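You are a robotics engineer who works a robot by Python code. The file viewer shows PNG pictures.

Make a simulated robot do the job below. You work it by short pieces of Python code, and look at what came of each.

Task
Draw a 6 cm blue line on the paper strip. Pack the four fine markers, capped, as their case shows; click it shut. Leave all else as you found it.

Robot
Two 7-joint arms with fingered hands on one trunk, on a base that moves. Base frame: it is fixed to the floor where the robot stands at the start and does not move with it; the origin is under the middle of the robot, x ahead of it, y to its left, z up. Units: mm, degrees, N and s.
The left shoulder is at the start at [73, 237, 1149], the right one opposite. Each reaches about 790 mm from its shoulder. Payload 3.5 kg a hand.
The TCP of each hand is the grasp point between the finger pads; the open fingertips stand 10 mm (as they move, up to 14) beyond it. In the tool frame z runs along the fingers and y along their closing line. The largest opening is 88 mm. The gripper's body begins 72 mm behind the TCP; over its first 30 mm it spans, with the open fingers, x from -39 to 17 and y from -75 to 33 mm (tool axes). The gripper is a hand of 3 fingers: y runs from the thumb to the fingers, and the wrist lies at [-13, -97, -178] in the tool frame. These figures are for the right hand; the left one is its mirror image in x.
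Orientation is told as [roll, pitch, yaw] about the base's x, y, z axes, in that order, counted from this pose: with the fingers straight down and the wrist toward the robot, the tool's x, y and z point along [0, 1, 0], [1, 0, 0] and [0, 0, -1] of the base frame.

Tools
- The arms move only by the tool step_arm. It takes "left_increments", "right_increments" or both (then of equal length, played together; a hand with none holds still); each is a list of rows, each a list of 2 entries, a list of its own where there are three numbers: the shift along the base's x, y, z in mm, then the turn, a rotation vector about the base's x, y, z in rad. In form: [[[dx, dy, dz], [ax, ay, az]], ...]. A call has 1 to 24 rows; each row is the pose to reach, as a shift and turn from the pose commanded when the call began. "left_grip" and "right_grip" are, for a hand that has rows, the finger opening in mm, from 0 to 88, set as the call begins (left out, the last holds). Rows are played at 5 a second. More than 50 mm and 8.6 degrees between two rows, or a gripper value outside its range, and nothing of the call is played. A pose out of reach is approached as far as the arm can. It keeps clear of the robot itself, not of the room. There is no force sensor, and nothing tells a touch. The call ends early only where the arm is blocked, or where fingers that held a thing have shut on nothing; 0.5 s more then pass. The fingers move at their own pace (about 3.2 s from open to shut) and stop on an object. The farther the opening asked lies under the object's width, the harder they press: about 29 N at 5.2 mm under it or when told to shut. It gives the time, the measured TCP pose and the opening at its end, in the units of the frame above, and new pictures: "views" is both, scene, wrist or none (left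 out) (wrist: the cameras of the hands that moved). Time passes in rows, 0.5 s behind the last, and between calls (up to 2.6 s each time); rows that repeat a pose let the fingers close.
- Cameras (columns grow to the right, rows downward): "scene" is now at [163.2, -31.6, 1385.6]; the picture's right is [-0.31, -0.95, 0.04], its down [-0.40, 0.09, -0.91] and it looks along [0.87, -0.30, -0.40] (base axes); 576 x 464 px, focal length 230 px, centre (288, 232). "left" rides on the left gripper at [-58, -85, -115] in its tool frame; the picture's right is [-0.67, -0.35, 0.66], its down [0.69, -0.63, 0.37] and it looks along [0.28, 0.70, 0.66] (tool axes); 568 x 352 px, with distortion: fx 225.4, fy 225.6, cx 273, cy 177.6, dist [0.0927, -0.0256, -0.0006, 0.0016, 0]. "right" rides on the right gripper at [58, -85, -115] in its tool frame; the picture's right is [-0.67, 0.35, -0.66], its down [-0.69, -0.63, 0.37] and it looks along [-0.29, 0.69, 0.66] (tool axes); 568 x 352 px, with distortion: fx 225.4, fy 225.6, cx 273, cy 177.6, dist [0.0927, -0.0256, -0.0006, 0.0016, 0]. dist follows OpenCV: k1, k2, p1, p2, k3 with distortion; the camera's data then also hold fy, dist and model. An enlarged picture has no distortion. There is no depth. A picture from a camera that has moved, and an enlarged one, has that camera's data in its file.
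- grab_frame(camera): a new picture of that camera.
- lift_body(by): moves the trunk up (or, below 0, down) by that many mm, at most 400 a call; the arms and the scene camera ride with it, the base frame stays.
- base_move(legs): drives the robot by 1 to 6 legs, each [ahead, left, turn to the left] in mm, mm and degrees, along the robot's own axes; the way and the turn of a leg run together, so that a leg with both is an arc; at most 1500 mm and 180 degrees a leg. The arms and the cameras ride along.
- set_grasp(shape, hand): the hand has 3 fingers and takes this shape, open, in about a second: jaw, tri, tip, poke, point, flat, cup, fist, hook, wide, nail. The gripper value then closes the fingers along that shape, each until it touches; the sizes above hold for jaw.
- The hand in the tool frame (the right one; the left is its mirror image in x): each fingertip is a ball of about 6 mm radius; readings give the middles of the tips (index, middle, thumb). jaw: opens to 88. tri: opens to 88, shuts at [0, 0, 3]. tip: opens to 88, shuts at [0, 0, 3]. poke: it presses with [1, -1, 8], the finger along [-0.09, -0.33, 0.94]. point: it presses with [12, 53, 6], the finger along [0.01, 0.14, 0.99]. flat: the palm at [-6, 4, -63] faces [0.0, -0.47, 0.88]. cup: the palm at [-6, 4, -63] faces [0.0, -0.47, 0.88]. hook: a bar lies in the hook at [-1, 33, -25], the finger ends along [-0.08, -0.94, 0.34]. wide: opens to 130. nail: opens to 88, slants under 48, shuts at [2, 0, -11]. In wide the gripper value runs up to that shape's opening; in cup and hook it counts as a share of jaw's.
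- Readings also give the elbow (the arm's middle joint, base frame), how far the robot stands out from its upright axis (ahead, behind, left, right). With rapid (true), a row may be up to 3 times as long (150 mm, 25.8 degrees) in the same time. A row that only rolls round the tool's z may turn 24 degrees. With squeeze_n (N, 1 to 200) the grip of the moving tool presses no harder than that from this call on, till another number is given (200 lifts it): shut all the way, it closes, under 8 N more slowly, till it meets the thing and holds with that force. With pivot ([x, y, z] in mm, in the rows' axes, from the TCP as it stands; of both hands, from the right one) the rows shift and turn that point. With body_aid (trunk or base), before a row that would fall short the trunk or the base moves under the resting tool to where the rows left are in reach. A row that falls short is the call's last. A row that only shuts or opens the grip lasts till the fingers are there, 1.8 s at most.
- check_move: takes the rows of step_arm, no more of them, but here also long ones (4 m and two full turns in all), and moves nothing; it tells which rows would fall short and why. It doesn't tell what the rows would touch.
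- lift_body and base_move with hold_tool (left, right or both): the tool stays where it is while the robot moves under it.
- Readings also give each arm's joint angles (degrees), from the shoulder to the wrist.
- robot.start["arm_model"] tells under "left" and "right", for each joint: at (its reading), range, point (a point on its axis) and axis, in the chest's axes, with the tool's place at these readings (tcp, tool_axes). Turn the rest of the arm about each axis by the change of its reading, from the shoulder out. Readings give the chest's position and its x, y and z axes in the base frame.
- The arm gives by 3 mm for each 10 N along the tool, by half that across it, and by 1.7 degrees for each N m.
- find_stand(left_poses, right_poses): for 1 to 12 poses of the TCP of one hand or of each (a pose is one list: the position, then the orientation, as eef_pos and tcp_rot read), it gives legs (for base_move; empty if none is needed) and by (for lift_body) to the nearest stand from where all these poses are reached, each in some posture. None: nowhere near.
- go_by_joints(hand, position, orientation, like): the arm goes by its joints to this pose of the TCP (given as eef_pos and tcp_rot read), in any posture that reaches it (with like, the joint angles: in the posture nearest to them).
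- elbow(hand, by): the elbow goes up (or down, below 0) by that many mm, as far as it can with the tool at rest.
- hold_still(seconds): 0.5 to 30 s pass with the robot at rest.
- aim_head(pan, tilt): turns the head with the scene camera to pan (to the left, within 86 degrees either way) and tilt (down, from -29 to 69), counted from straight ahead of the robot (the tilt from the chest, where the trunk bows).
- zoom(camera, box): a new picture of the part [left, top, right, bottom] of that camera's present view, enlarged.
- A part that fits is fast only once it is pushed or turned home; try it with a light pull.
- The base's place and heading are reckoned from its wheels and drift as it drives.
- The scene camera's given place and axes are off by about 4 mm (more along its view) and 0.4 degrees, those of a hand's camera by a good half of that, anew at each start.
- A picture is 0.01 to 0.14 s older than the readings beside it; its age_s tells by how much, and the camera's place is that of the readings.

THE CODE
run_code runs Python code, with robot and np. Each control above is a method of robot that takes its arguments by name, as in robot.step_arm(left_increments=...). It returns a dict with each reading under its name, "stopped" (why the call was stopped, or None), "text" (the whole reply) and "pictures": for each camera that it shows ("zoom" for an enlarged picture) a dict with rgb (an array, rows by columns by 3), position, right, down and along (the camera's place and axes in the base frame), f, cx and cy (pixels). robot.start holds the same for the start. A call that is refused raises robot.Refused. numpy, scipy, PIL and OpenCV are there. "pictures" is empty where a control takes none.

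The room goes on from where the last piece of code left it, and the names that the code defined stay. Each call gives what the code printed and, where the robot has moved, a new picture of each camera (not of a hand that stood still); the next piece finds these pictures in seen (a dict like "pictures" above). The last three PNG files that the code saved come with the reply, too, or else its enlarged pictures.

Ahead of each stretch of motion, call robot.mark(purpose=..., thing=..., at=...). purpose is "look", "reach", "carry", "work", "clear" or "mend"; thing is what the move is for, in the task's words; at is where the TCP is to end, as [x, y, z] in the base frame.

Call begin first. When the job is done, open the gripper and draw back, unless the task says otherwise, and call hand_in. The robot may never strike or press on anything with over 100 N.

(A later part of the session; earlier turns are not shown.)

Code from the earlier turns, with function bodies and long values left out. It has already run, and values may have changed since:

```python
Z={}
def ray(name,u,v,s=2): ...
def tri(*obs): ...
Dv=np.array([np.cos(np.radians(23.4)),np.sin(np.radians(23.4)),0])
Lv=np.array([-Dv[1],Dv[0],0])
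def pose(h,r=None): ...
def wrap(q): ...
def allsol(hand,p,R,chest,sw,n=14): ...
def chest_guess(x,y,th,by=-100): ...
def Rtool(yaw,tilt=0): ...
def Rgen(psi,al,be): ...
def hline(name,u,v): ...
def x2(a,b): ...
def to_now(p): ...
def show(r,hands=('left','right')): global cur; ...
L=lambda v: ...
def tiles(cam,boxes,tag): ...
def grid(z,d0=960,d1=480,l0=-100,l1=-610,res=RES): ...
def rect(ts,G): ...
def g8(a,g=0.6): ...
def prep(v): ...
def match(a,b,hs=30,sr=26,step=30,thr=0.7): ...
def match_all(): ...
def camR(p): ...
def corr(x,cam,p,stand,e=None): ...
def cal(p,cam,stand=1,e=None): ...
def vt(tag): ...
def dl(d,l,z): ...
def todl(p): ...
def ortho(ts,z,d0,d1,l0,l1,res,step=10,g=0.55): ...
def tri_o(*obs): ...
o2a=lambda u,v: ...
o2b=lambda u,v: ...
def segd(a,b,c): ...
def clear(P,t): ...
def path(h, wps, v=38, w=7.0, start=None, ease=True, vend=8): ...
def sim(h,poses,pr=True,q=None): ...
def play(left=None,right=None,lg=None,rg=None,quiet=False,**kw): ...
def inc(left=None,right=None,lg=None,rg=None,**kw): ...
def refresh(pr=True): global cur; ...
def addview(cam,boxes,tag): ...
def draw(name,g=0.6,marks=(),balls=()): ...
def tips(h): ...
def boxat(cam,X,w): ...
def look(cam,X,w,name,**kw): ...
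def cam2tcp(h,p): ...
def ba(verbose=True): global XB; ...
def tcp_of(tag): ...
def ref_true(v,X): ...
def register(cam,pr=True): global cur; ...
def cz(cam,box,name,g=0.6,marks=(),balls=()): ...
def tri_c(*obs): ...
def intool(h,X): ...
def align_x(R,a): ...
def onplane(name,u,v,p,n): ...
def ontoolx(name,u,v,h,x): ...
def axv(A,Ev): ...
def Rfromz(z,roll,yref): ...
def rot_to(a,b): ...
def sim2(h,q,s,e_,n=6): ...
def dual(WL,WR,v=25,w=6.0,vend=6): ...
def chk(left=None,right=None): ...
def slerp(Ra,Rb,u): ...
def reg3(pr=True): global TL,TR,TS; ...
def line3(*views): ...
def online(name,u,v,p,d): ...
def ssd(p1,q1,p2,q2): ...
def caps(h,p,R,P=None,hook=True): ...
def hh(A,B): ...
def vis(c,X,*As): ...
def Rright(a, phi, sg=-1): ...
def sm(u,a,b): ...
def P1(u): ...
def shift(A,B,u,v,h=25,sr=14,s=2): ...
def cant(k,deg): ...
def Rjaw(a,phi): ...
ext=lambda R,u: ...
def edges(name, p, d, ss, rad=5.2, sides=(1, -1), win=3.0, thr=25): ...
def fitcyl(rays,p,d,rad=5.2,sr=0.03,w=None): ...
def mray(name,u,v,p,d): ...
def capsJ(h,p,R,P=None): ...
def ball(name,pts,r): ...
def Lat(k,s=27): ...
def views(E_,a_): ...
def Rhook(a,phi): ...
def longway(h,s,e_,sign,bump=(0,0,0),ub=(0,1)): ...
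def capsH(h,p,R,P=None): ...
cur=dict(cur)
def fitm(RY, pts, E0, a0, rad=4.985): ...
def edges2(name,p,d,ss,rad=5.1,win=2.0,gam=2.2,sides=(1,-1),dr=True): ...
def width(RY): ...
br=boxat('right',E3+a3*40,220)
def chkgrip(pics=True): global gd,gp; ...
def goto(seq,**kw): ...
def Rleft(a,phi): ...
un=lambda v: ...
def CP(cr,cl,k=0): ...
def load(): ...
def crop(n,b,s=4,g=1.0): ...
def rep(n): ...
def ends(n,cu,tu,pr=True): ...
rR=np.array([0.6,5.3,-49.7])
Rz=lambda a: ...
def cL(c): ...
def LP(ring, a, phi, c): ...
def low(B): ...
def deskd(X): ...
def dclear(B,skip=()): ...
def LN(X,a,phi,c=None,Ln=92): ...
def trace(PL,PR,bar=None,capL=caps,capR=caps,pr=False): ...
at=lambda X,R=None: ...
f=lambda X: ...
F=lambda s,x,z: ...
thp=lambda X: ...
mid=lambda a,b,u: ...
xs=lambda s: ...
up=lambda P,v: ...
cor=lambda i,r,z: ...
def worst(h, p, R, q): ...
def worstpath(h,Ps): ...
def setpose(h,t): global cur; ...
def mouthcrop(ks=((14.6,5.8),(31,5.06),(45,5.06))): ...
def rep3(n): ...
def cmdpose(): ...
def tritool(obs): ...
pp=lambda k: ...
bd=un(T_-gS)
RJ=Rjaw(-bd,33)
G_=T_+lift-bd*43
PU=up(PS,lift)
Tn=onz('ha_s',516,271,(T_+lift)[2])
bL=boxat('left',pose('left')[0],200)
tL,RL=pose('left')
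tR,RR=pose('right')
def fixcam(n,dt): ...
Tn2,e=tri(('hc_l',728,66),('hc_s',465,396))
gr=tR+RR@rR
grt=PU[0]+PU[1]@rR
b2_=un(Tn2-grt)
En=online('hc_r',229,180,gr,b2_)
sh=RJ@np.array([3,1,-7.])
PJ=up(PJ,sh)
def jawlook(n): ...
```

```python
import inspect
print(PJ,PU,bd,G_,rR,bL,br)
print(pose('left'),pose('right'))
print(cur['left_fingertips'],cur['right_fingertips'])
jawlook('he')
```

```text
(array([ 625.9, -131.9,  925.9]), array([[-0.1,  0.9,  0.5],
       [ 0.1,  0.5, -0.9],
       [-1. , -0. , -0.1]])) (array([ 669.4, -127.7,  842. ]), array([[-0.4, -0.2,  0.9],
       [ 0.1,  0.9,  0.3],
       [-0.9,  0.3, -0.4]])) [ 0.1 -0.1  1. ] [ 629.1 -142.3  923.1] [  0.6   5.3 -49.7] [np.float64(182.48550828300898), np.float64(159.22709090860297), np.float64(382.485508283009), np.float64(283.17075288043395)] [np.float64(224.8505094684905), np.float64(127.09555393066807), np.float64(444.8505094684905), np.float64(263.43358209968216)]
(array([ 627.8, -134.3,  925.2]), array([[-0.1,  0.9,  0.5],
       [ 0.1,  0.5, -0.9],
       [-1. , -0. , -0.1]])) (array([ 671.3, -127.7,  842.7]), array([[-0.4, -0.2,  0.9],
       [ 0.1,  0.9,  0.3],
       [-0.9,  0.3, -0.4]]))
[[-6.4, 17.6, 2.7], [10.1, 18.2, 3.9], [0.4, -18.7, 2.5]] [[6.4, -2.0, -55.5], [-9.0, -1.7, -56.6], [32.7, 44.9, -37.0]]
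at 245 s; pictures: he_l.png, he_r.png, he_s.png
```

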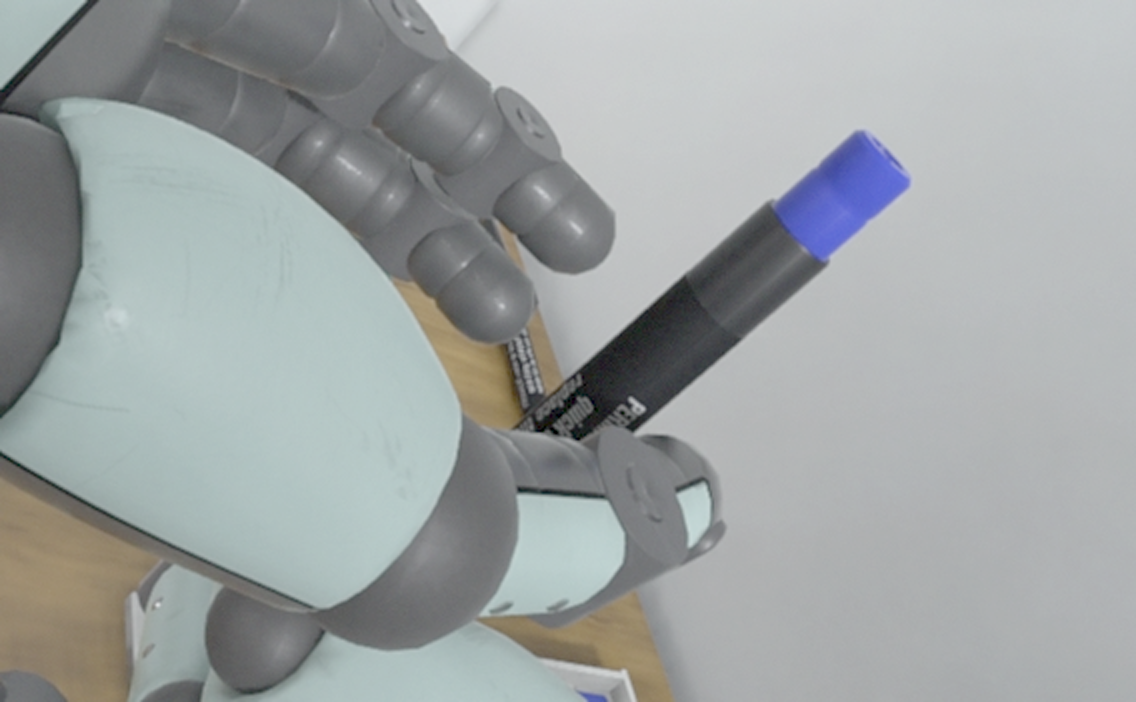

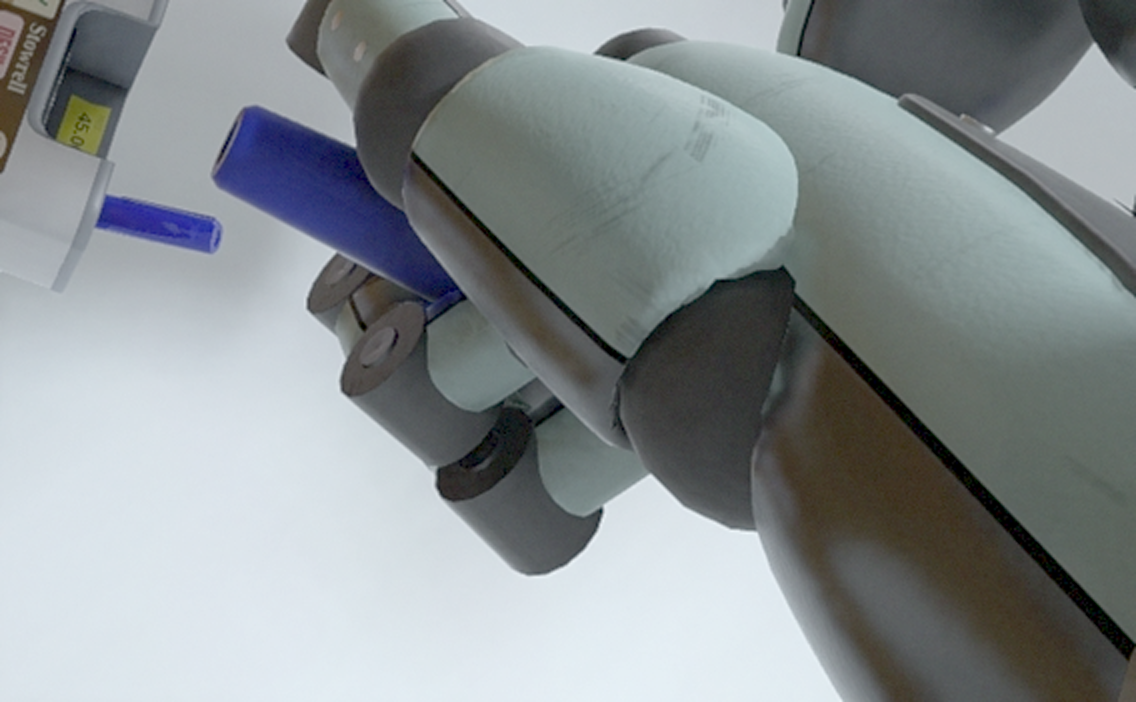

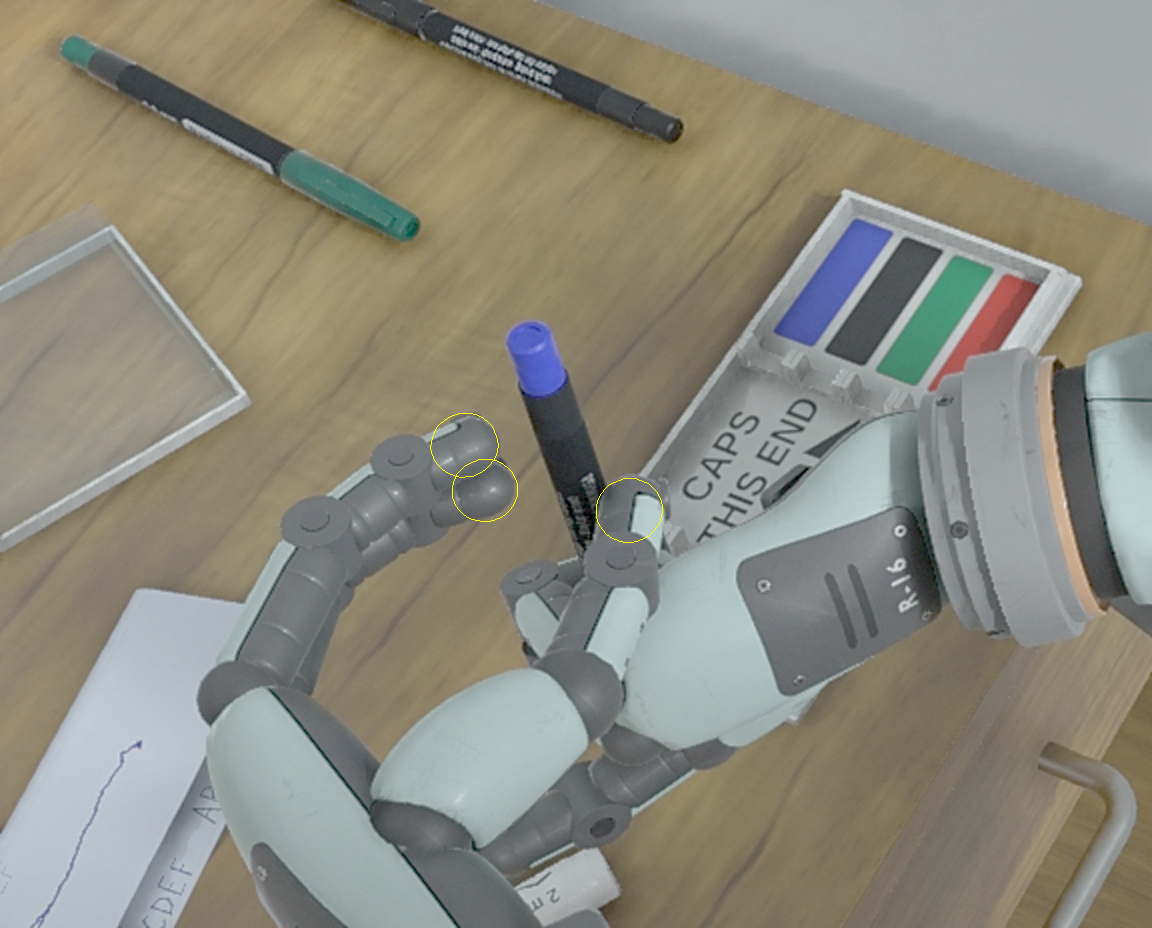

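```python
np.set_printoptions(precision=2,suppress=True)
fixcam('he_l',PJ[0]-pose('left')[0])
T,e=tri(('he_l',886,157),('he_s',530,340));print(T,e,'in tool',PJ[1].T@(T-PJ[0]))
# axis from two planes
def plane(n,a,b):
    c,d1=ray(n,*a);_,d2=ray(n,*b);return c,un(np.cross(d1,d2))
c1,n1=plane('he_l',(800,233),(611,400));c2,n2=plane('he_s',(544,385),(578,480))
ax=un(np.cross(n1,n2));ax*=np.sign(ax[2]);print(ax,bd,'in tool',PJ[1].T@ax)
ring=PU[0]+PU[1]@rR;print('ring',ring,un(T-ring),np.linalg.norm(T-ring))
RY=edges2('he_l',T,-un(T-ring),np.arange(16,60,2.),win=2.5)+edges2('he_s',T,-un(T-ring),np.arange(16,70,2.),win=2.5)
print(len(RY))
E_,d_=fitm(RY,[('he_l',886,157,0,0.4),('he_s',530,340,0,0.4)],T,-un(T-ring));print(E_,d_,PJ[1].T@(E_-PJ[0]),PJ[1].T@d_)
print('at grip',PJ[1].T@(E_+d_*43-PJ[0]))
```

```text
[ 631.82 -142.95  963.72] [0.46 0.46] in tool [-38.69  -1.69   9.25]
[ 0.06 -0.05  1.  ] [ 0.08 -0.06  1.  ] in tool [-1.   -0.01 -0.02]
ring [ 624.38 -138.8   860.74] [ 0.07 -0.04  1.  ] 103.34129371990906
84
res 1.02 [np.float64(1.33), np.float64(2.09)]
[ 635.86 -144.4   961.56] [-0.1   0.07 -0.99] [-36.92   1.21  12.65] [ 1.   -0.01 -0.02]
at grip [ 6.06  0.68 11.72]
at 245 s; pictures: he_l.png, he_s.png
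```

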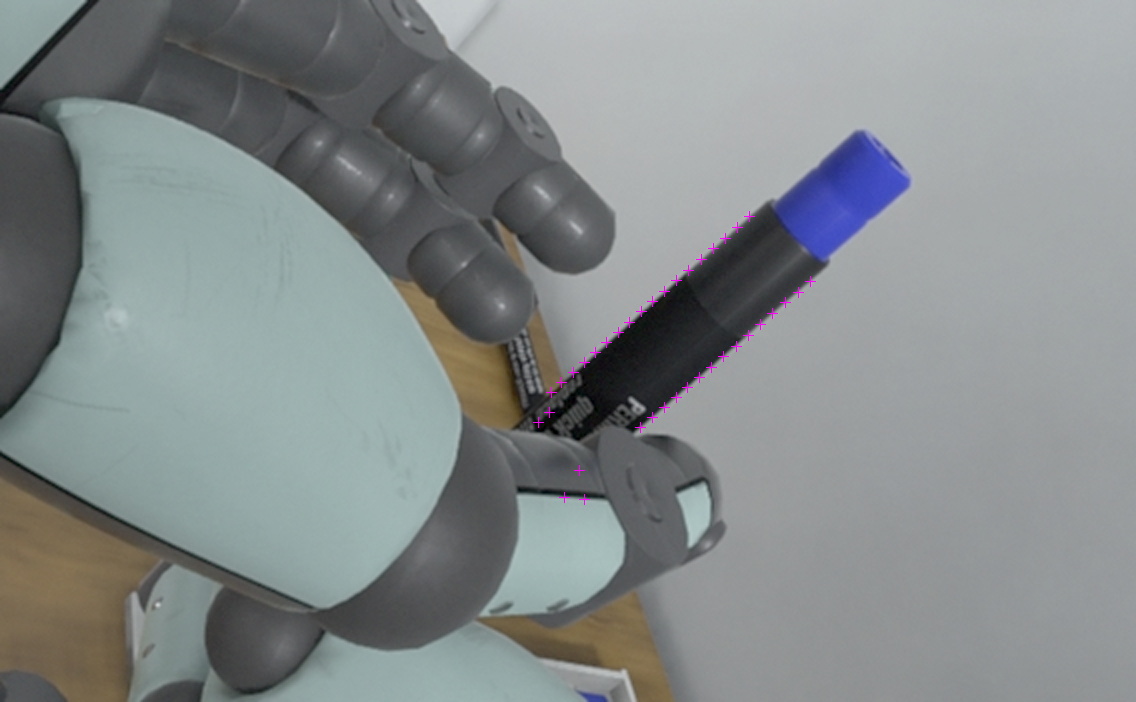

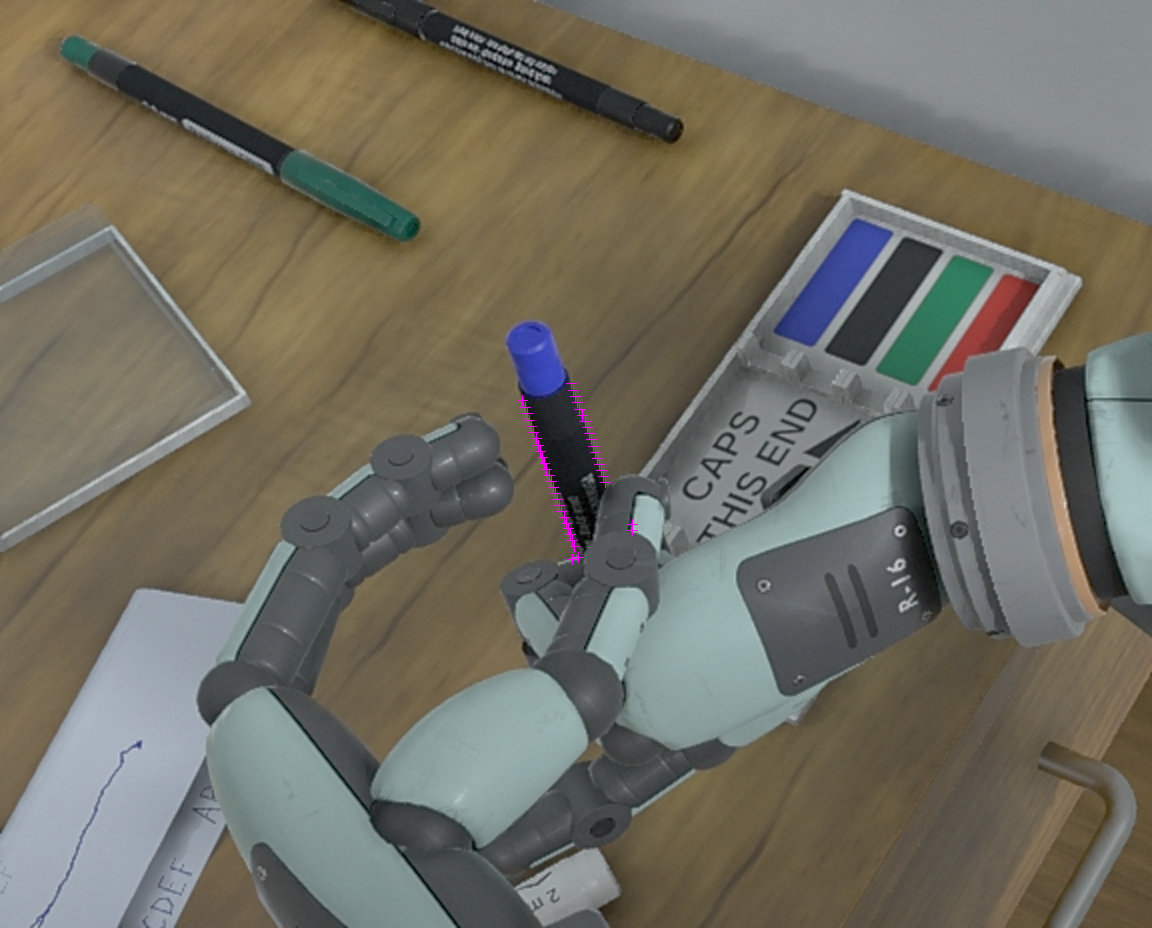

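```python
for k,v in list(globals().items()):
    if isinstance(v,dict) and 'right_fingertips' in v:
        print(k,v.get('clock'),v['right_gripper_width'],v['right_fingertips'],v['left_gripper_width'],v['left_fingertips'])
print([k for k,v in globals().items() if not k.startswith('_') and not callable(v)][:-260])
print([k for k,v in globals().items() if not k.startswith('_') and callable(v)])
print([k for k in Z.keys()][:-150])
```

```text
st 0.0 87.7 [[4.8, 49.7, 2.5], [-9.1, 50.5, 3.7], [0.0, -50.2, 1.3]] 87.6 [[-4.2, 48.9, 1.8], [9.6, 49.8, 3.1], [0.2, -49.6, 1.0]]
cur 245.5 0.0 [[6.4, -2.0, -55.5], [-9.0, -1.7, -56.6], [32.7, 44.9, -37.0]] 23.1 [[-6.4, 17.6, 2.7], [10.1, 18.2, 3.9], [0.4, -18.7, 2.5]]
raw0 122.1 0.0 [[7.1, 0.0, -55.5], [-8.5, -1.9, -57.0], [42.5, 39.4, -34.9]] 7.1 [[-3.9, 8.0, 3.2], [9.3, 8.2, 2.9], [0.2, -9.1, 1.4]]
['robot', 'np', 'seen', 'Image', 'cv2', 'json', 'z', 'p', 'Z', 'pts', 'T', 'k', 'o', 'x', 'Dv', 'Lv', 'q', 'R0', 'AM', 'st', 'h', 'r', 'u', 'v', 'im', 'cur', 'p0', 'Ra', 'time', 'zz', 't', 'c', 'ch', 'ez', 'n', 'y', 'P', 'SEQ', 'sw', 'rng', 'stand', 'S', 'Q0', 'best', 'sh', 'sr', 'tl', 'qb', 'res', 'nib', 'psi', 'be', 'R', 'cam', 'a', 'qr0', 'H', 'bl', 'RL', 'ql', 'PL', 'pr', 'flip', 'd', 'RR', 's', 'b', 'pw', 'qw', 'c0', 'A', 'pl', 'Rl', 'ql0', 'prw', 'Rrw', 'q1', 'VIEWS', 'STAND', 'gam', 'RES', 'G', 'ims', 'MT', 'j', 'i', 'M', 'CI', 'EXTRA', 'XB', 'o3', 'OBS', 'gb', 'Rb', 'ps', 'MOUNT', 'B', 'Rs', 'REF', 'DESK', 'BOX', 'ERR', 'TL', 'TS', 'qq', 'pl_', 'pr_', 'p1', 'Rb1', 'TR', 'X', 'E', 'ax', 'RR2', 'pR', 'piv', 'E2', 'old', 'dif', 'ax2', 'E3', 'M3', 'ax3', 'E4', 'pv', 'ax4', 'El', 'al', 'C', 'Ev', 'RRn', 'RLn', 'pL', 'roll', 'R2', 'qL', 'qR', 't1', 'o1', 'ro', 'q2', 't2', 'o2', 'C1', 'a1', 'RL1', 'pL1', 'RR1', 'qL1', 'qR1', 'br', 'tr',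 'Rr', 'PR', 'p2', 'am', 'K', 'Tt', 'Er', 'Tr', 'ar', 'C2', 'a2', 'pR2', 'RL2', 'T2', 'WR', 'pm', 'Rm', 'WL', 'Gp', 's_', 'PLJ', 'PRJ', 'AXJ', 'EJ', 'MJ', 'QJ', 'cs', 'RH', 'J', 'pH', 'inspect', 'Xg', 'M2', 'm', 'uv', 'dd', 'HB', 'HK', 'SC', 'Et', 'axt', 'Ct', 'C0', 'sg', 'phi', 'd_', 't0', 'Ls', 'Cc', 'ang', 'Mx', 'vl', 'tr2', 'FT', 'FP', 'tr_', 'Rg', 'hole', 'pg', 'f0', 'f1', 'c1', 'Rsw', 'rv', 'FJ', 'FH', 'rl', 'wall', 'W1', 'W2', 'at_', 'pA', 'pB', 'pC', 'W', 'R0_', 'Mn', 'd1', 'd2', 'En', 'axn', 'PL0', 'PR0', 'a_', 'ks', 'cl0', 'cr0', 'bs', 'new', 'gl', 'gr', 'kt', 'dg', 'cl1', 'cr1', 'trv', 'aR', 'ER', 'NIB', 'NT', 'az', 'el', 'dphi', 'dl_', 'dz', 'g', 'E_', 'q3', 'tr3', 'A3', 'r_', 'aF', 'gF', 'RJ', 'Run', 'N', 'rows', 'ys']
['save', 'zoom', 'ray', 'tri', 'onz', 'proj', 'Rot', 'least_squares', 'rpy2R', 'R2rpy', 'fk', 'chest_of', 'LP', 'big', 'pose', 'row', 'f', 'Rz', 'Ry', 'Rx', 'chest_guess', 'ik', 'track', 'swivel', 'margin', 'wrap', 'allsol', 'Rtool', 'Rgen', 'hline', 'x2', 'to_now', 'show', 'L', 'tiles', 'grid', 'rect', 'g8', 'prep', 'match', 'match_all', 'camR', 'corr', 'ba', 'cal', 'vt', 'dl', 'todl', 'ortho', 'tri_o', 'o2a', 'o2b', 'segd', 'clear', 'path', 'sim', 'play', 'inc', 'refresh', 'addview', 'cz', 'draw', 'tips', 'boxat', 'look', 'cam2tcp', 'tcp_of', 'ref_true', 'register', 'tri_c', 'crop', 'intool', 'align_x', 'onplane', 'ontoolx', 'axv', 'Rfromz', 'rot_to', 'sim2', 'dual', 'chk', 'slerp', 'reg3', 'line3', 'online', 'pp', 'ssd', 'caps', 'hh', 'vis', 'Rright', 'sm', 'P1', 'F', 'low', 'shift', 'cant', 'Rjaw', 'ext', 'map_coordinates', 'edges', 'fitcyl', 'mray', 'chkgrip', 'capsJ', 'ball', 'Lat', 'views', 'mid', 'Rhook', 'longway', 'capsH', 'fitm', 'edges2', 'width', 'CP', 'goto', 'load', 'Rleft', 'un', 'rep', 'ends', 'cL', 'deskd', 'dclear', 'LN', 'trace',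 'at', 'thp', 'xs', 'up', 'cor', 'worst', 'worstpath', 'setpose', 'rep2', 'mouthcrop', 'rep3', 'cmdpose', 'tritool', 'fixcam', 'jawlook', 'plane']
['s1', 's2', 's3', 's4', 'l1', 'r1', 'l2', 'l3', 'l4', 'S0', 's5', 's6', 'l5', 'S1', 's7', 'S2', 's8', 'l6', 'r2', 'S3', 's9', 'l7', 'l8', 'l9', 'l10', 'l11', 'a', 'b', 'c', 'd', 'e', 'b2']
at 245 s; pictures: none, as the robot has not moved
```

```python
def onx(name,P,u,v,x):
    c,d=ray(name,u,v);c=P[1].T@(c-P[0]);d=P[1].T@d;return c+d*(x-c[0])/d[0]
for nm,(u,v) in dict(MCP=(238,698),PIP=(315,520),DIP=(398,457),tip=(465,445)).items():
    print(nm,onx('he_s',PJ,u,v,-14 if nm!='tip' else -6.4))
PRr_=pose('right')
cz('right',[150,60,510,283],'hf_r',g=0.5)
draw('hf_r',0.5,marks=[PRr_[0]+PRr_[1]@np.array(a) for a in [(14,25,-66),(14,10,-34),(0.6,5.3,-49.7)]],balls=[(t,6.5) for t in tips('right')])
for nm,(u,v) in dict(a=(497,450),b=(380,347),c=(335,280)).items():
    print(nm,onx('he_r',PRr_,u,v,14),onx('he_r',PRr_,u,v,-1))
print('marker in right tool', PU[1].T@(T-PU[0]), PU[1].T@ax)
look('scene',ring,50,'hf_s',g=0.45,balls=[(PU[0]+PU[1]@np.array(t),6.5) for t in cur['right_fingertips']])
look('left',ring,200,'hf_l',g=0.45);
```

```text
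MCP [-14.    20.02 -68.46]
PIP [-14.    30.19 -27.89]
DIP [-14.    23.49  -8.96]
tip [-6.4  17.58  2.79]
a [ 14.   -29.44 -63.85] [ -1.   -10.61 -46.98]
b [ 14.    -9.16 -44.05] [ -1.    16.4  -20.61]
c [ 14.     8.7  -29.91] [-1.   40.19 -1.77]
marker in right tool [-95.58  25.38 -81.72] [-0.93  0.19 -0.33]
at 245 s; pictures: hf_r.png, hf_s.png, hf_l.png
```

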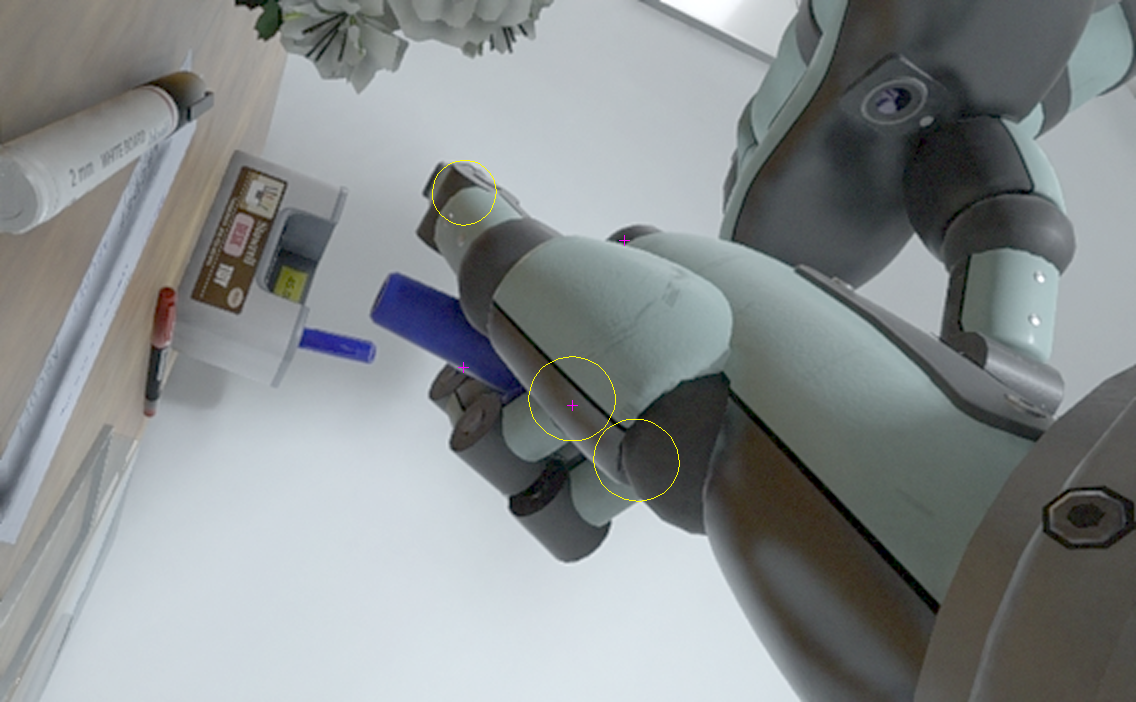

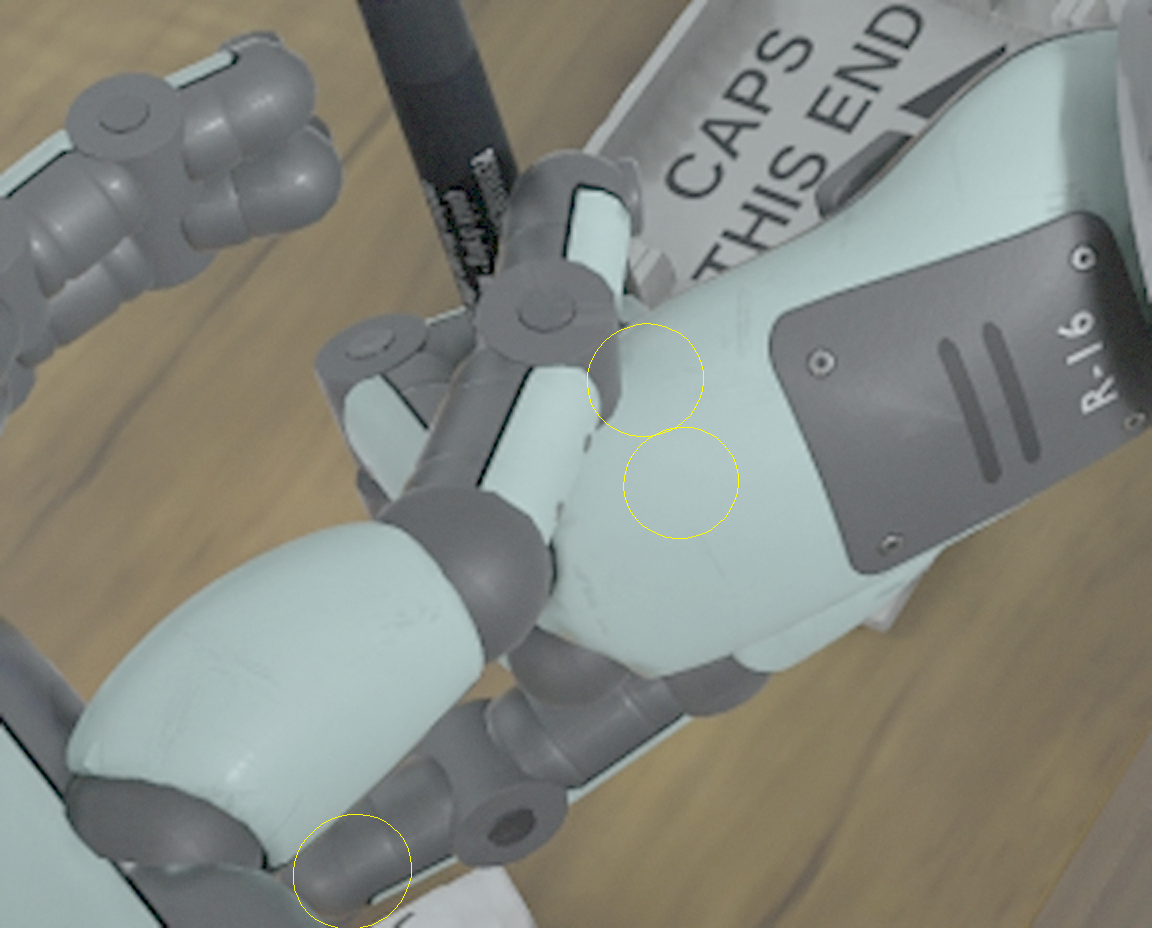

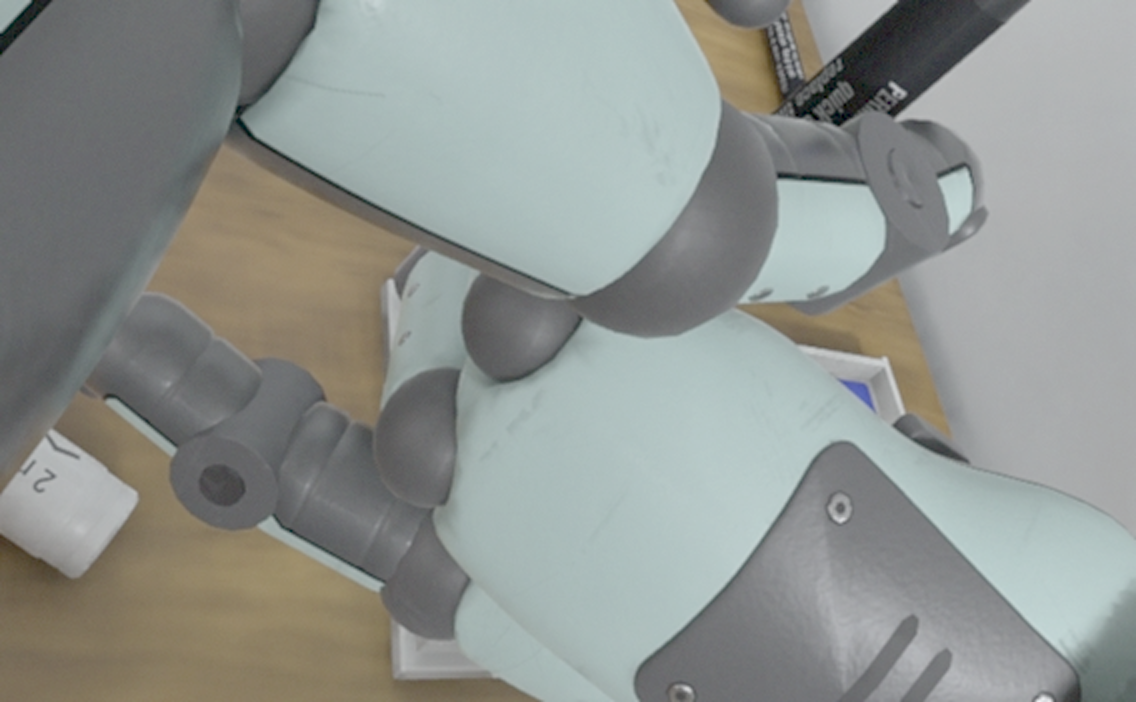

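```python
print(todl(ring),todl(T))
Tt_=PJ[1].T@(T-PJ[0]);at_=PJ[1].T@ax;g_=Tt_+at_*((2-Tt_[0])/at_[0]);print(g_)
dj=PJ[1]@np.array([2,g_[1]+0.5,g_[2]-2.6])
for dd,dl2 in [(0,0),(60,0),(90,0),(90,20),(110,20)]:
    sh=Dv*dd+Lv*dl2
    print(dd,dl2)
    PLx,PRx=dual([up(PJ,sh+dj)],[up(PU,sh)])
    trace(PLx,PRx,capL=capsJ);worstpath('left',PLx[-1:]);worstpath('right',PRx[-1:])
```

```text
[ 517.9  -375.36  860.74] [ 523.09 -382.12  963.72]
[ 2.   -1.15  9.88]
0 0
1 rows; min [mL mR flowers hh bar deskL deskR elbR sw] [27.0, 28.0, 53.0, 17.0, 0.0, 134.0, 65.0, -368.0, 93.0] end [  62.   34. -105.  111.   24. -137. -101.] [  37.    5.  -33.   58.  126.  -60. -144.]
left [(93, 33, -136, (30, 57))]
right [(28, 5, -60, (123, -32))]
60 0
5 rows; min [mL mR flowers hh bar deskL deskR elbR sw] [28.0, 17.0, 24.0, 17.0, 0.0, 128.0, 39.0, -367.0, 95.0] end [  69.   40. -112.  110.   21. -125.  -99.] [  52.   -6.  -27.   29.  132.  -65. -155.]
left [(109, 40, -125, (15, 37))]
right [(23, -5, -64, (98, -49))]
90 0
7 rows; min [mL mR flowers hh bar deskL deskR elbR sw] [28.0, 5.0, 17.0, 17.0, 0.0, 128.0, 38.0, -367.0, 95.0] end [  72.   43. -115.  108.   18. -120.  -98.] [  63.  -13.  -23.    7.  139.  -68. -166.]
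left [(116, 42, -119, (7, 44))]
right [(20, -14, -70, None)]
90 20
7 rows; min [mL mR flowers hh bar deskL deskR elbR sw] [28.0, 9.0, 14.0, 17.0, 0.0, 128.0, 38.0, -367.0, 95.0] end [  70.   45. -115.  112.   17. -122.  -97.] [  59.  -13.  -21.   14.  133.  -65. -163.]
left [(116, 45, -122, (9, 44))]
right [(18, -15, -68, None)]
110 20
7 rows; min [mL mR flowers hh bar deskL deskR elbR sw] [28.0, 11.0, 13.0, 17.0, 0.0, 128.0, 38.0, -367.0, 95.0] end [  72.   47. -118.  110.   16. -118.  -97.] [  55.  -12.  -32.   24.  136.  -58. -160.]
left [(121, 46, -118, (7, 49))]
right [(17, -17, -66, None)]
at 245 s; pictures: none, as the robot has not moved
```

```python
PJ0=PJ;PJ=up(PJ0,dj)
robot.mark(purpose='reach',thing='blue marker',at=L(PJ[0]))
setpose('left',PJ0[0])
play(left=[mid(PJ0,PJ,0.5),PJ],lg=17);
jawlook('hg')
```

```text
t 246.3 stopped: None
  left [629.7, -140.8, 922.2] [-85.1, 2.0, 29.7] w 17.0 q [61.9, 33.6, -104.8, 111.2, 24.0, -137.2, -100.9] elb [619.1, 158.0, 1071.0] l -101 sw 93 tips [[-5.1, 10.9, 2.2], [10.5, 12.4, 1.7], [-0.9, -6.8, 0.1]]
  chest [187.0, 24.9, 1206.1] [0.8566, -0.5094, -0.0826] base [191.7, 20.7, -30.8] [507.0, 264.0, 406.0, 305.0]
["left joints allow a turn about the tool's z of: [110.0, -360.0]"]
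at 246 s; pictures: scene, left, hg_l.png, hg_r.png, hg_s.png
```

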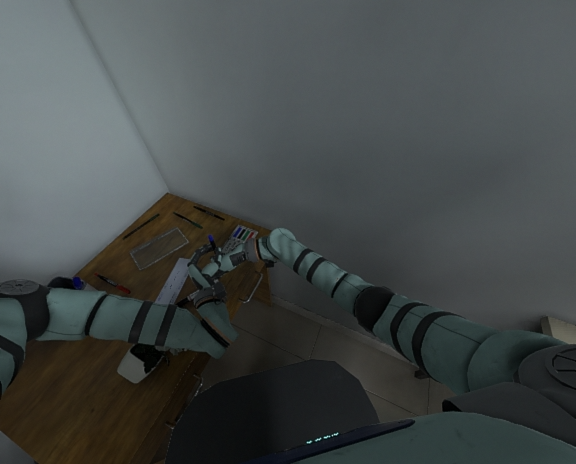

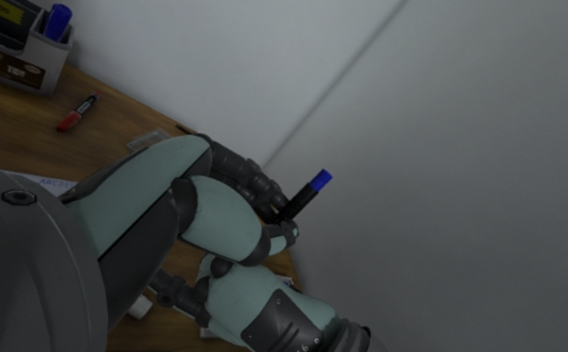

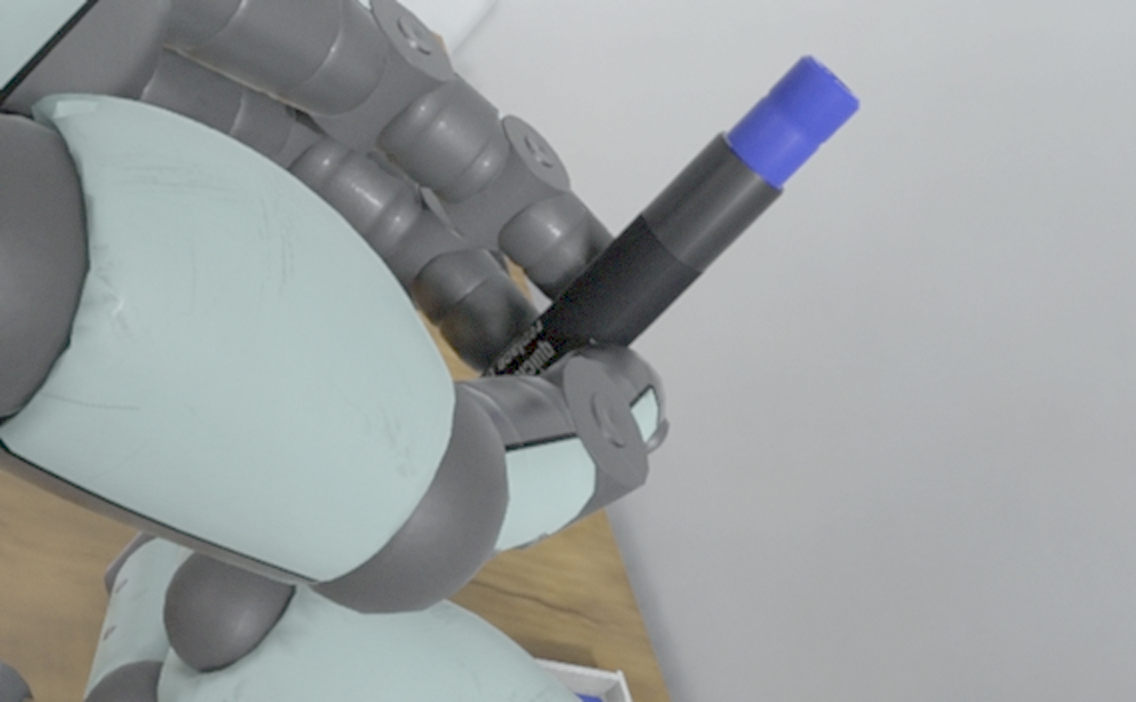

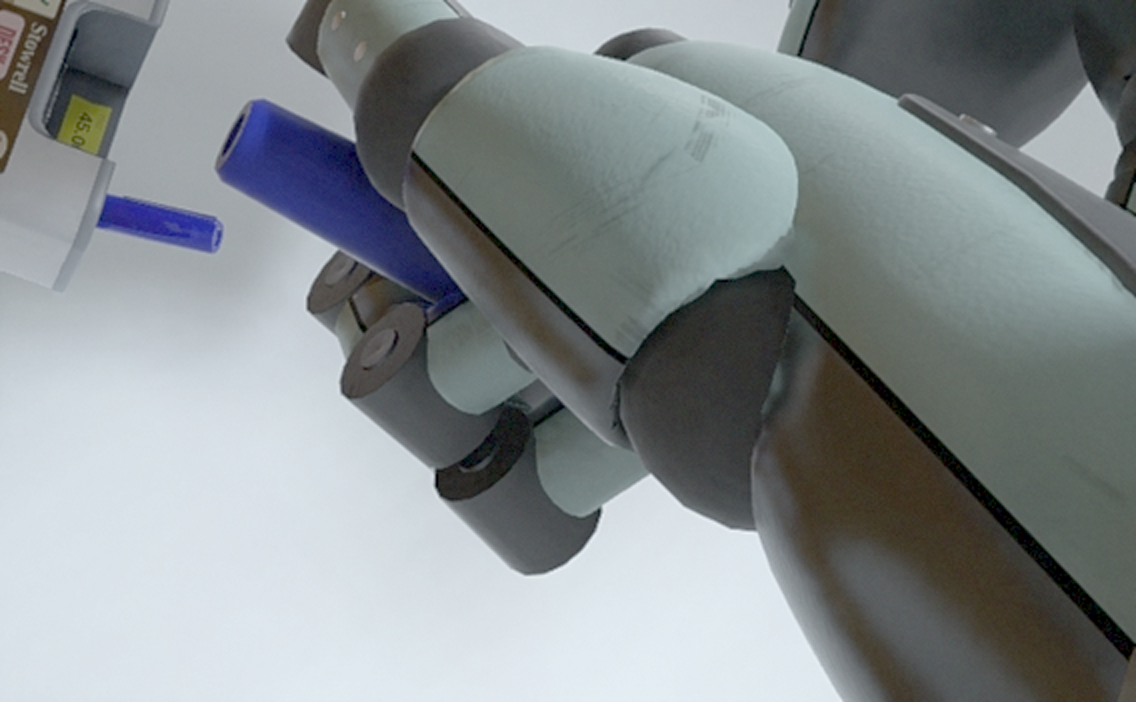

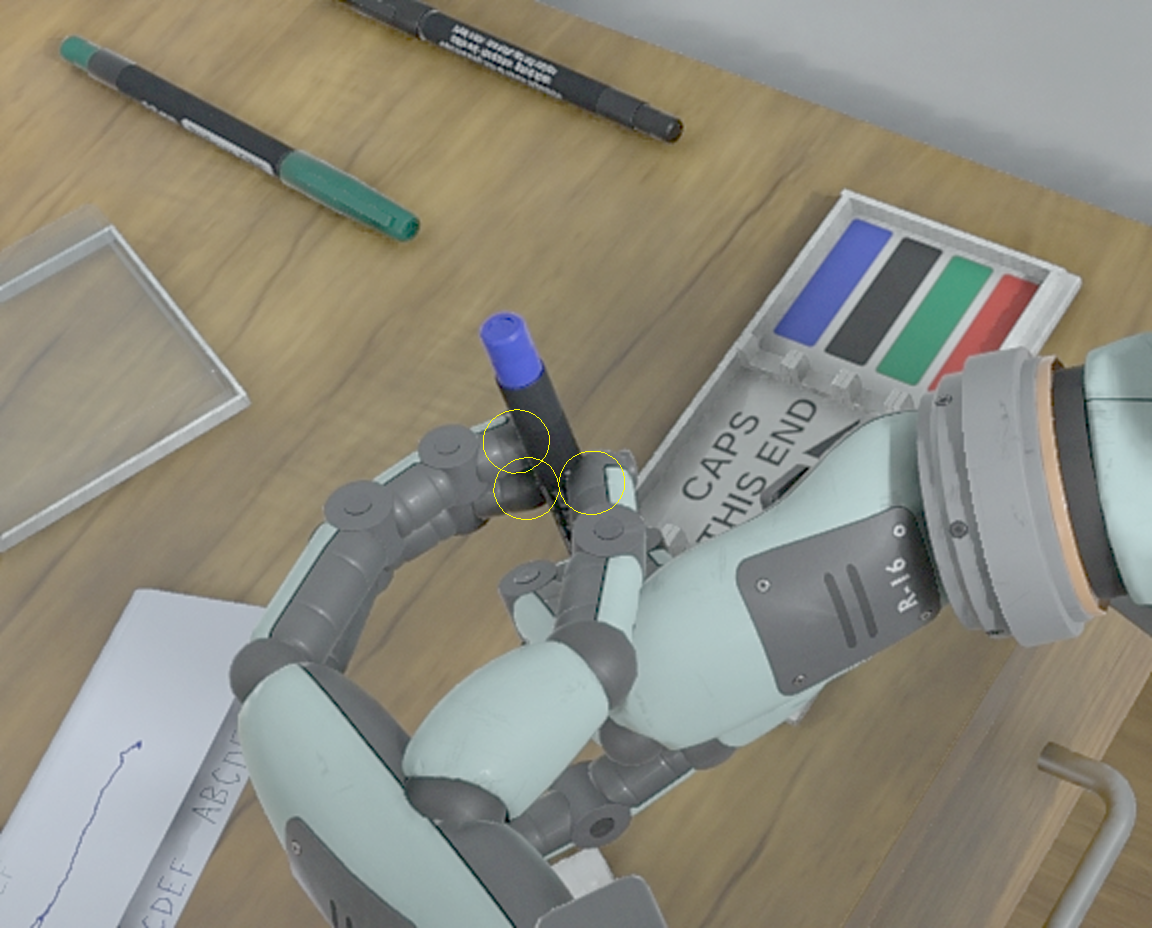

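```python
fixcam('hg_l',PJ[0]-pose('left')[0])
T,e=tri(('hg_l',833,82),('hg_s',504,331));PJr=(PJ[0],pose('left')[1]);print(T,e,'in tool',PJr[1].T@(T-PJr[0]))
c1,n1=plane('hg_l',(753,162),(590,322));c2,n2=plane('hg_s',(520,375),(555,462))
ax=un(np.cross(n1,n2));ax*=np.sign(ax[2]);print(ax,un(T-ring),'in tool',PJr[1].T@ax,PJr[1].T@un(T-ring))
for a_ in (ax,un(T-ring)):
    Tt_=PJr[1].T@(T-PJr[0]);at_=PJr[1].T@a_;print([Tt_+at_*((x-Tt_[0])/at_[0]) for x in (-5,-0.9,10.5)])
print(cur['text'])
```

```text
[ 635.61 -140.55  965.61] [0.21 0.21] in tool [-42.71   3.46   1.58]
[ 0.09 -0.04  1.  ] [ 0.11 -0.02  0.99] in tool [-1.    0.03 -0.01] [-1.    0.05 -0.02]
[array([-5.  ,  2.51,  1.9 ]), array([-0.9 ,  2.41,  1.94]), array([10.5 ,  2.12,  2.04])]
[array([-5.  ,  1.59,  2.27]), array([-0.9 ,  1.39,  2.34]), array([10.5 ,  0.82,  2.55])]
clock: 246.3
left_eef_pos: [629.7, -140.8, 922.2]
left_tcp_rot: [-85.1, 2.0, 29.7]
left_gripper_width: 17.0
left_shape: jaw
left_fingertips: [[-5.1, 10.9, 2.2], [10.5, 12.4, 1.7], [-0.9, -6.8, 0.1]]
left_joint angles: [61.9, 33.6, -104.8, 111.2, 24.0, -137.2, -100.9]
left_elbow: [619.1, 158.0, 1071.0]
right_eef_pos: [672.6, -128.0, 841.7]
right_tcp_rot: [-68.1, -14.4, 104.6]
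right_gripper_width: 0.0
right_shape: hook
right_fingertips: [[6.0, -1.7, -54.5], [-9.0, -1.7, -56.6], [32.7, 44.9, -37.0]]
right_joint angles: [37.4, 5.2, -33.5, 58.1, 125.2, -59.7, -143.2]
right_elbow: [266.5, -286.4, 965.4]
left joints allow a turn about the tool's z of: [110.0, -360.0]
trunk travel left (down, up): [-282.0, 172.0]
robot x, y, heading: [191.7, 20.7, -30.8]
stands out: [507.0, 264.0, 406.0, 305.0]
chest position: [187.0, 24.9, 1206.1]
chest axes: [[0.8566, -0.5094, -0.0826], [0.5111, 0.8595, -0.0003], [0.0712, -0.0419, 0.9966]]
head pan, tilt: [-12.1, 48.0]
at 246 s; pictures: none, as the robot has not moved
```

```python
r=robot.step_arm(left_increments=[[[0,0,0],[0,0,0]]],left_grip=0,squeeze_n=6);show(r)
jawlook('hh')
```

```text
t 247.0 stopped: None
  left [629.8, -140.5, 922.2] [-85.0, 2.1, 29.8] w 14.1 q [61.9, 33.6, -104.8, 111.2, 24.0, -137.2, -100.9] elb [621.1, 157.3, 1073.0] l -102 sw 93 tips [[-5.3, 11.3, 3.8], [8.8, 11.1, 1.0], [-1.3, -7.9, 0.9]]
  right [672.6, -128.1, 841.7] [-68.1, -14.4, 104.6] w 0.0 q [37.4, 5.2, -33.5, 58.1, 125.3, -59.7, -143.2] elb [266.5, -286.4, 965.4] l -369 sw 28 tips [[6.0, -1.7, -54.5], [-9.0, -1.7, -56.6], [34.3, 44.7, -35.4]]
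  chest [187.0, 25.0, 1206.1] [0.8565, -0.5094, -0.0826] base [191.7, 20.7, -30.8] [507.0, 264.0, 406.0, 305.0]
["left joints allow a turn about the tool's z of: [110.0, -360.0]"]
at 247 s; pictures: scene, hh_l.png, hh_r.png, hh_s.png
```

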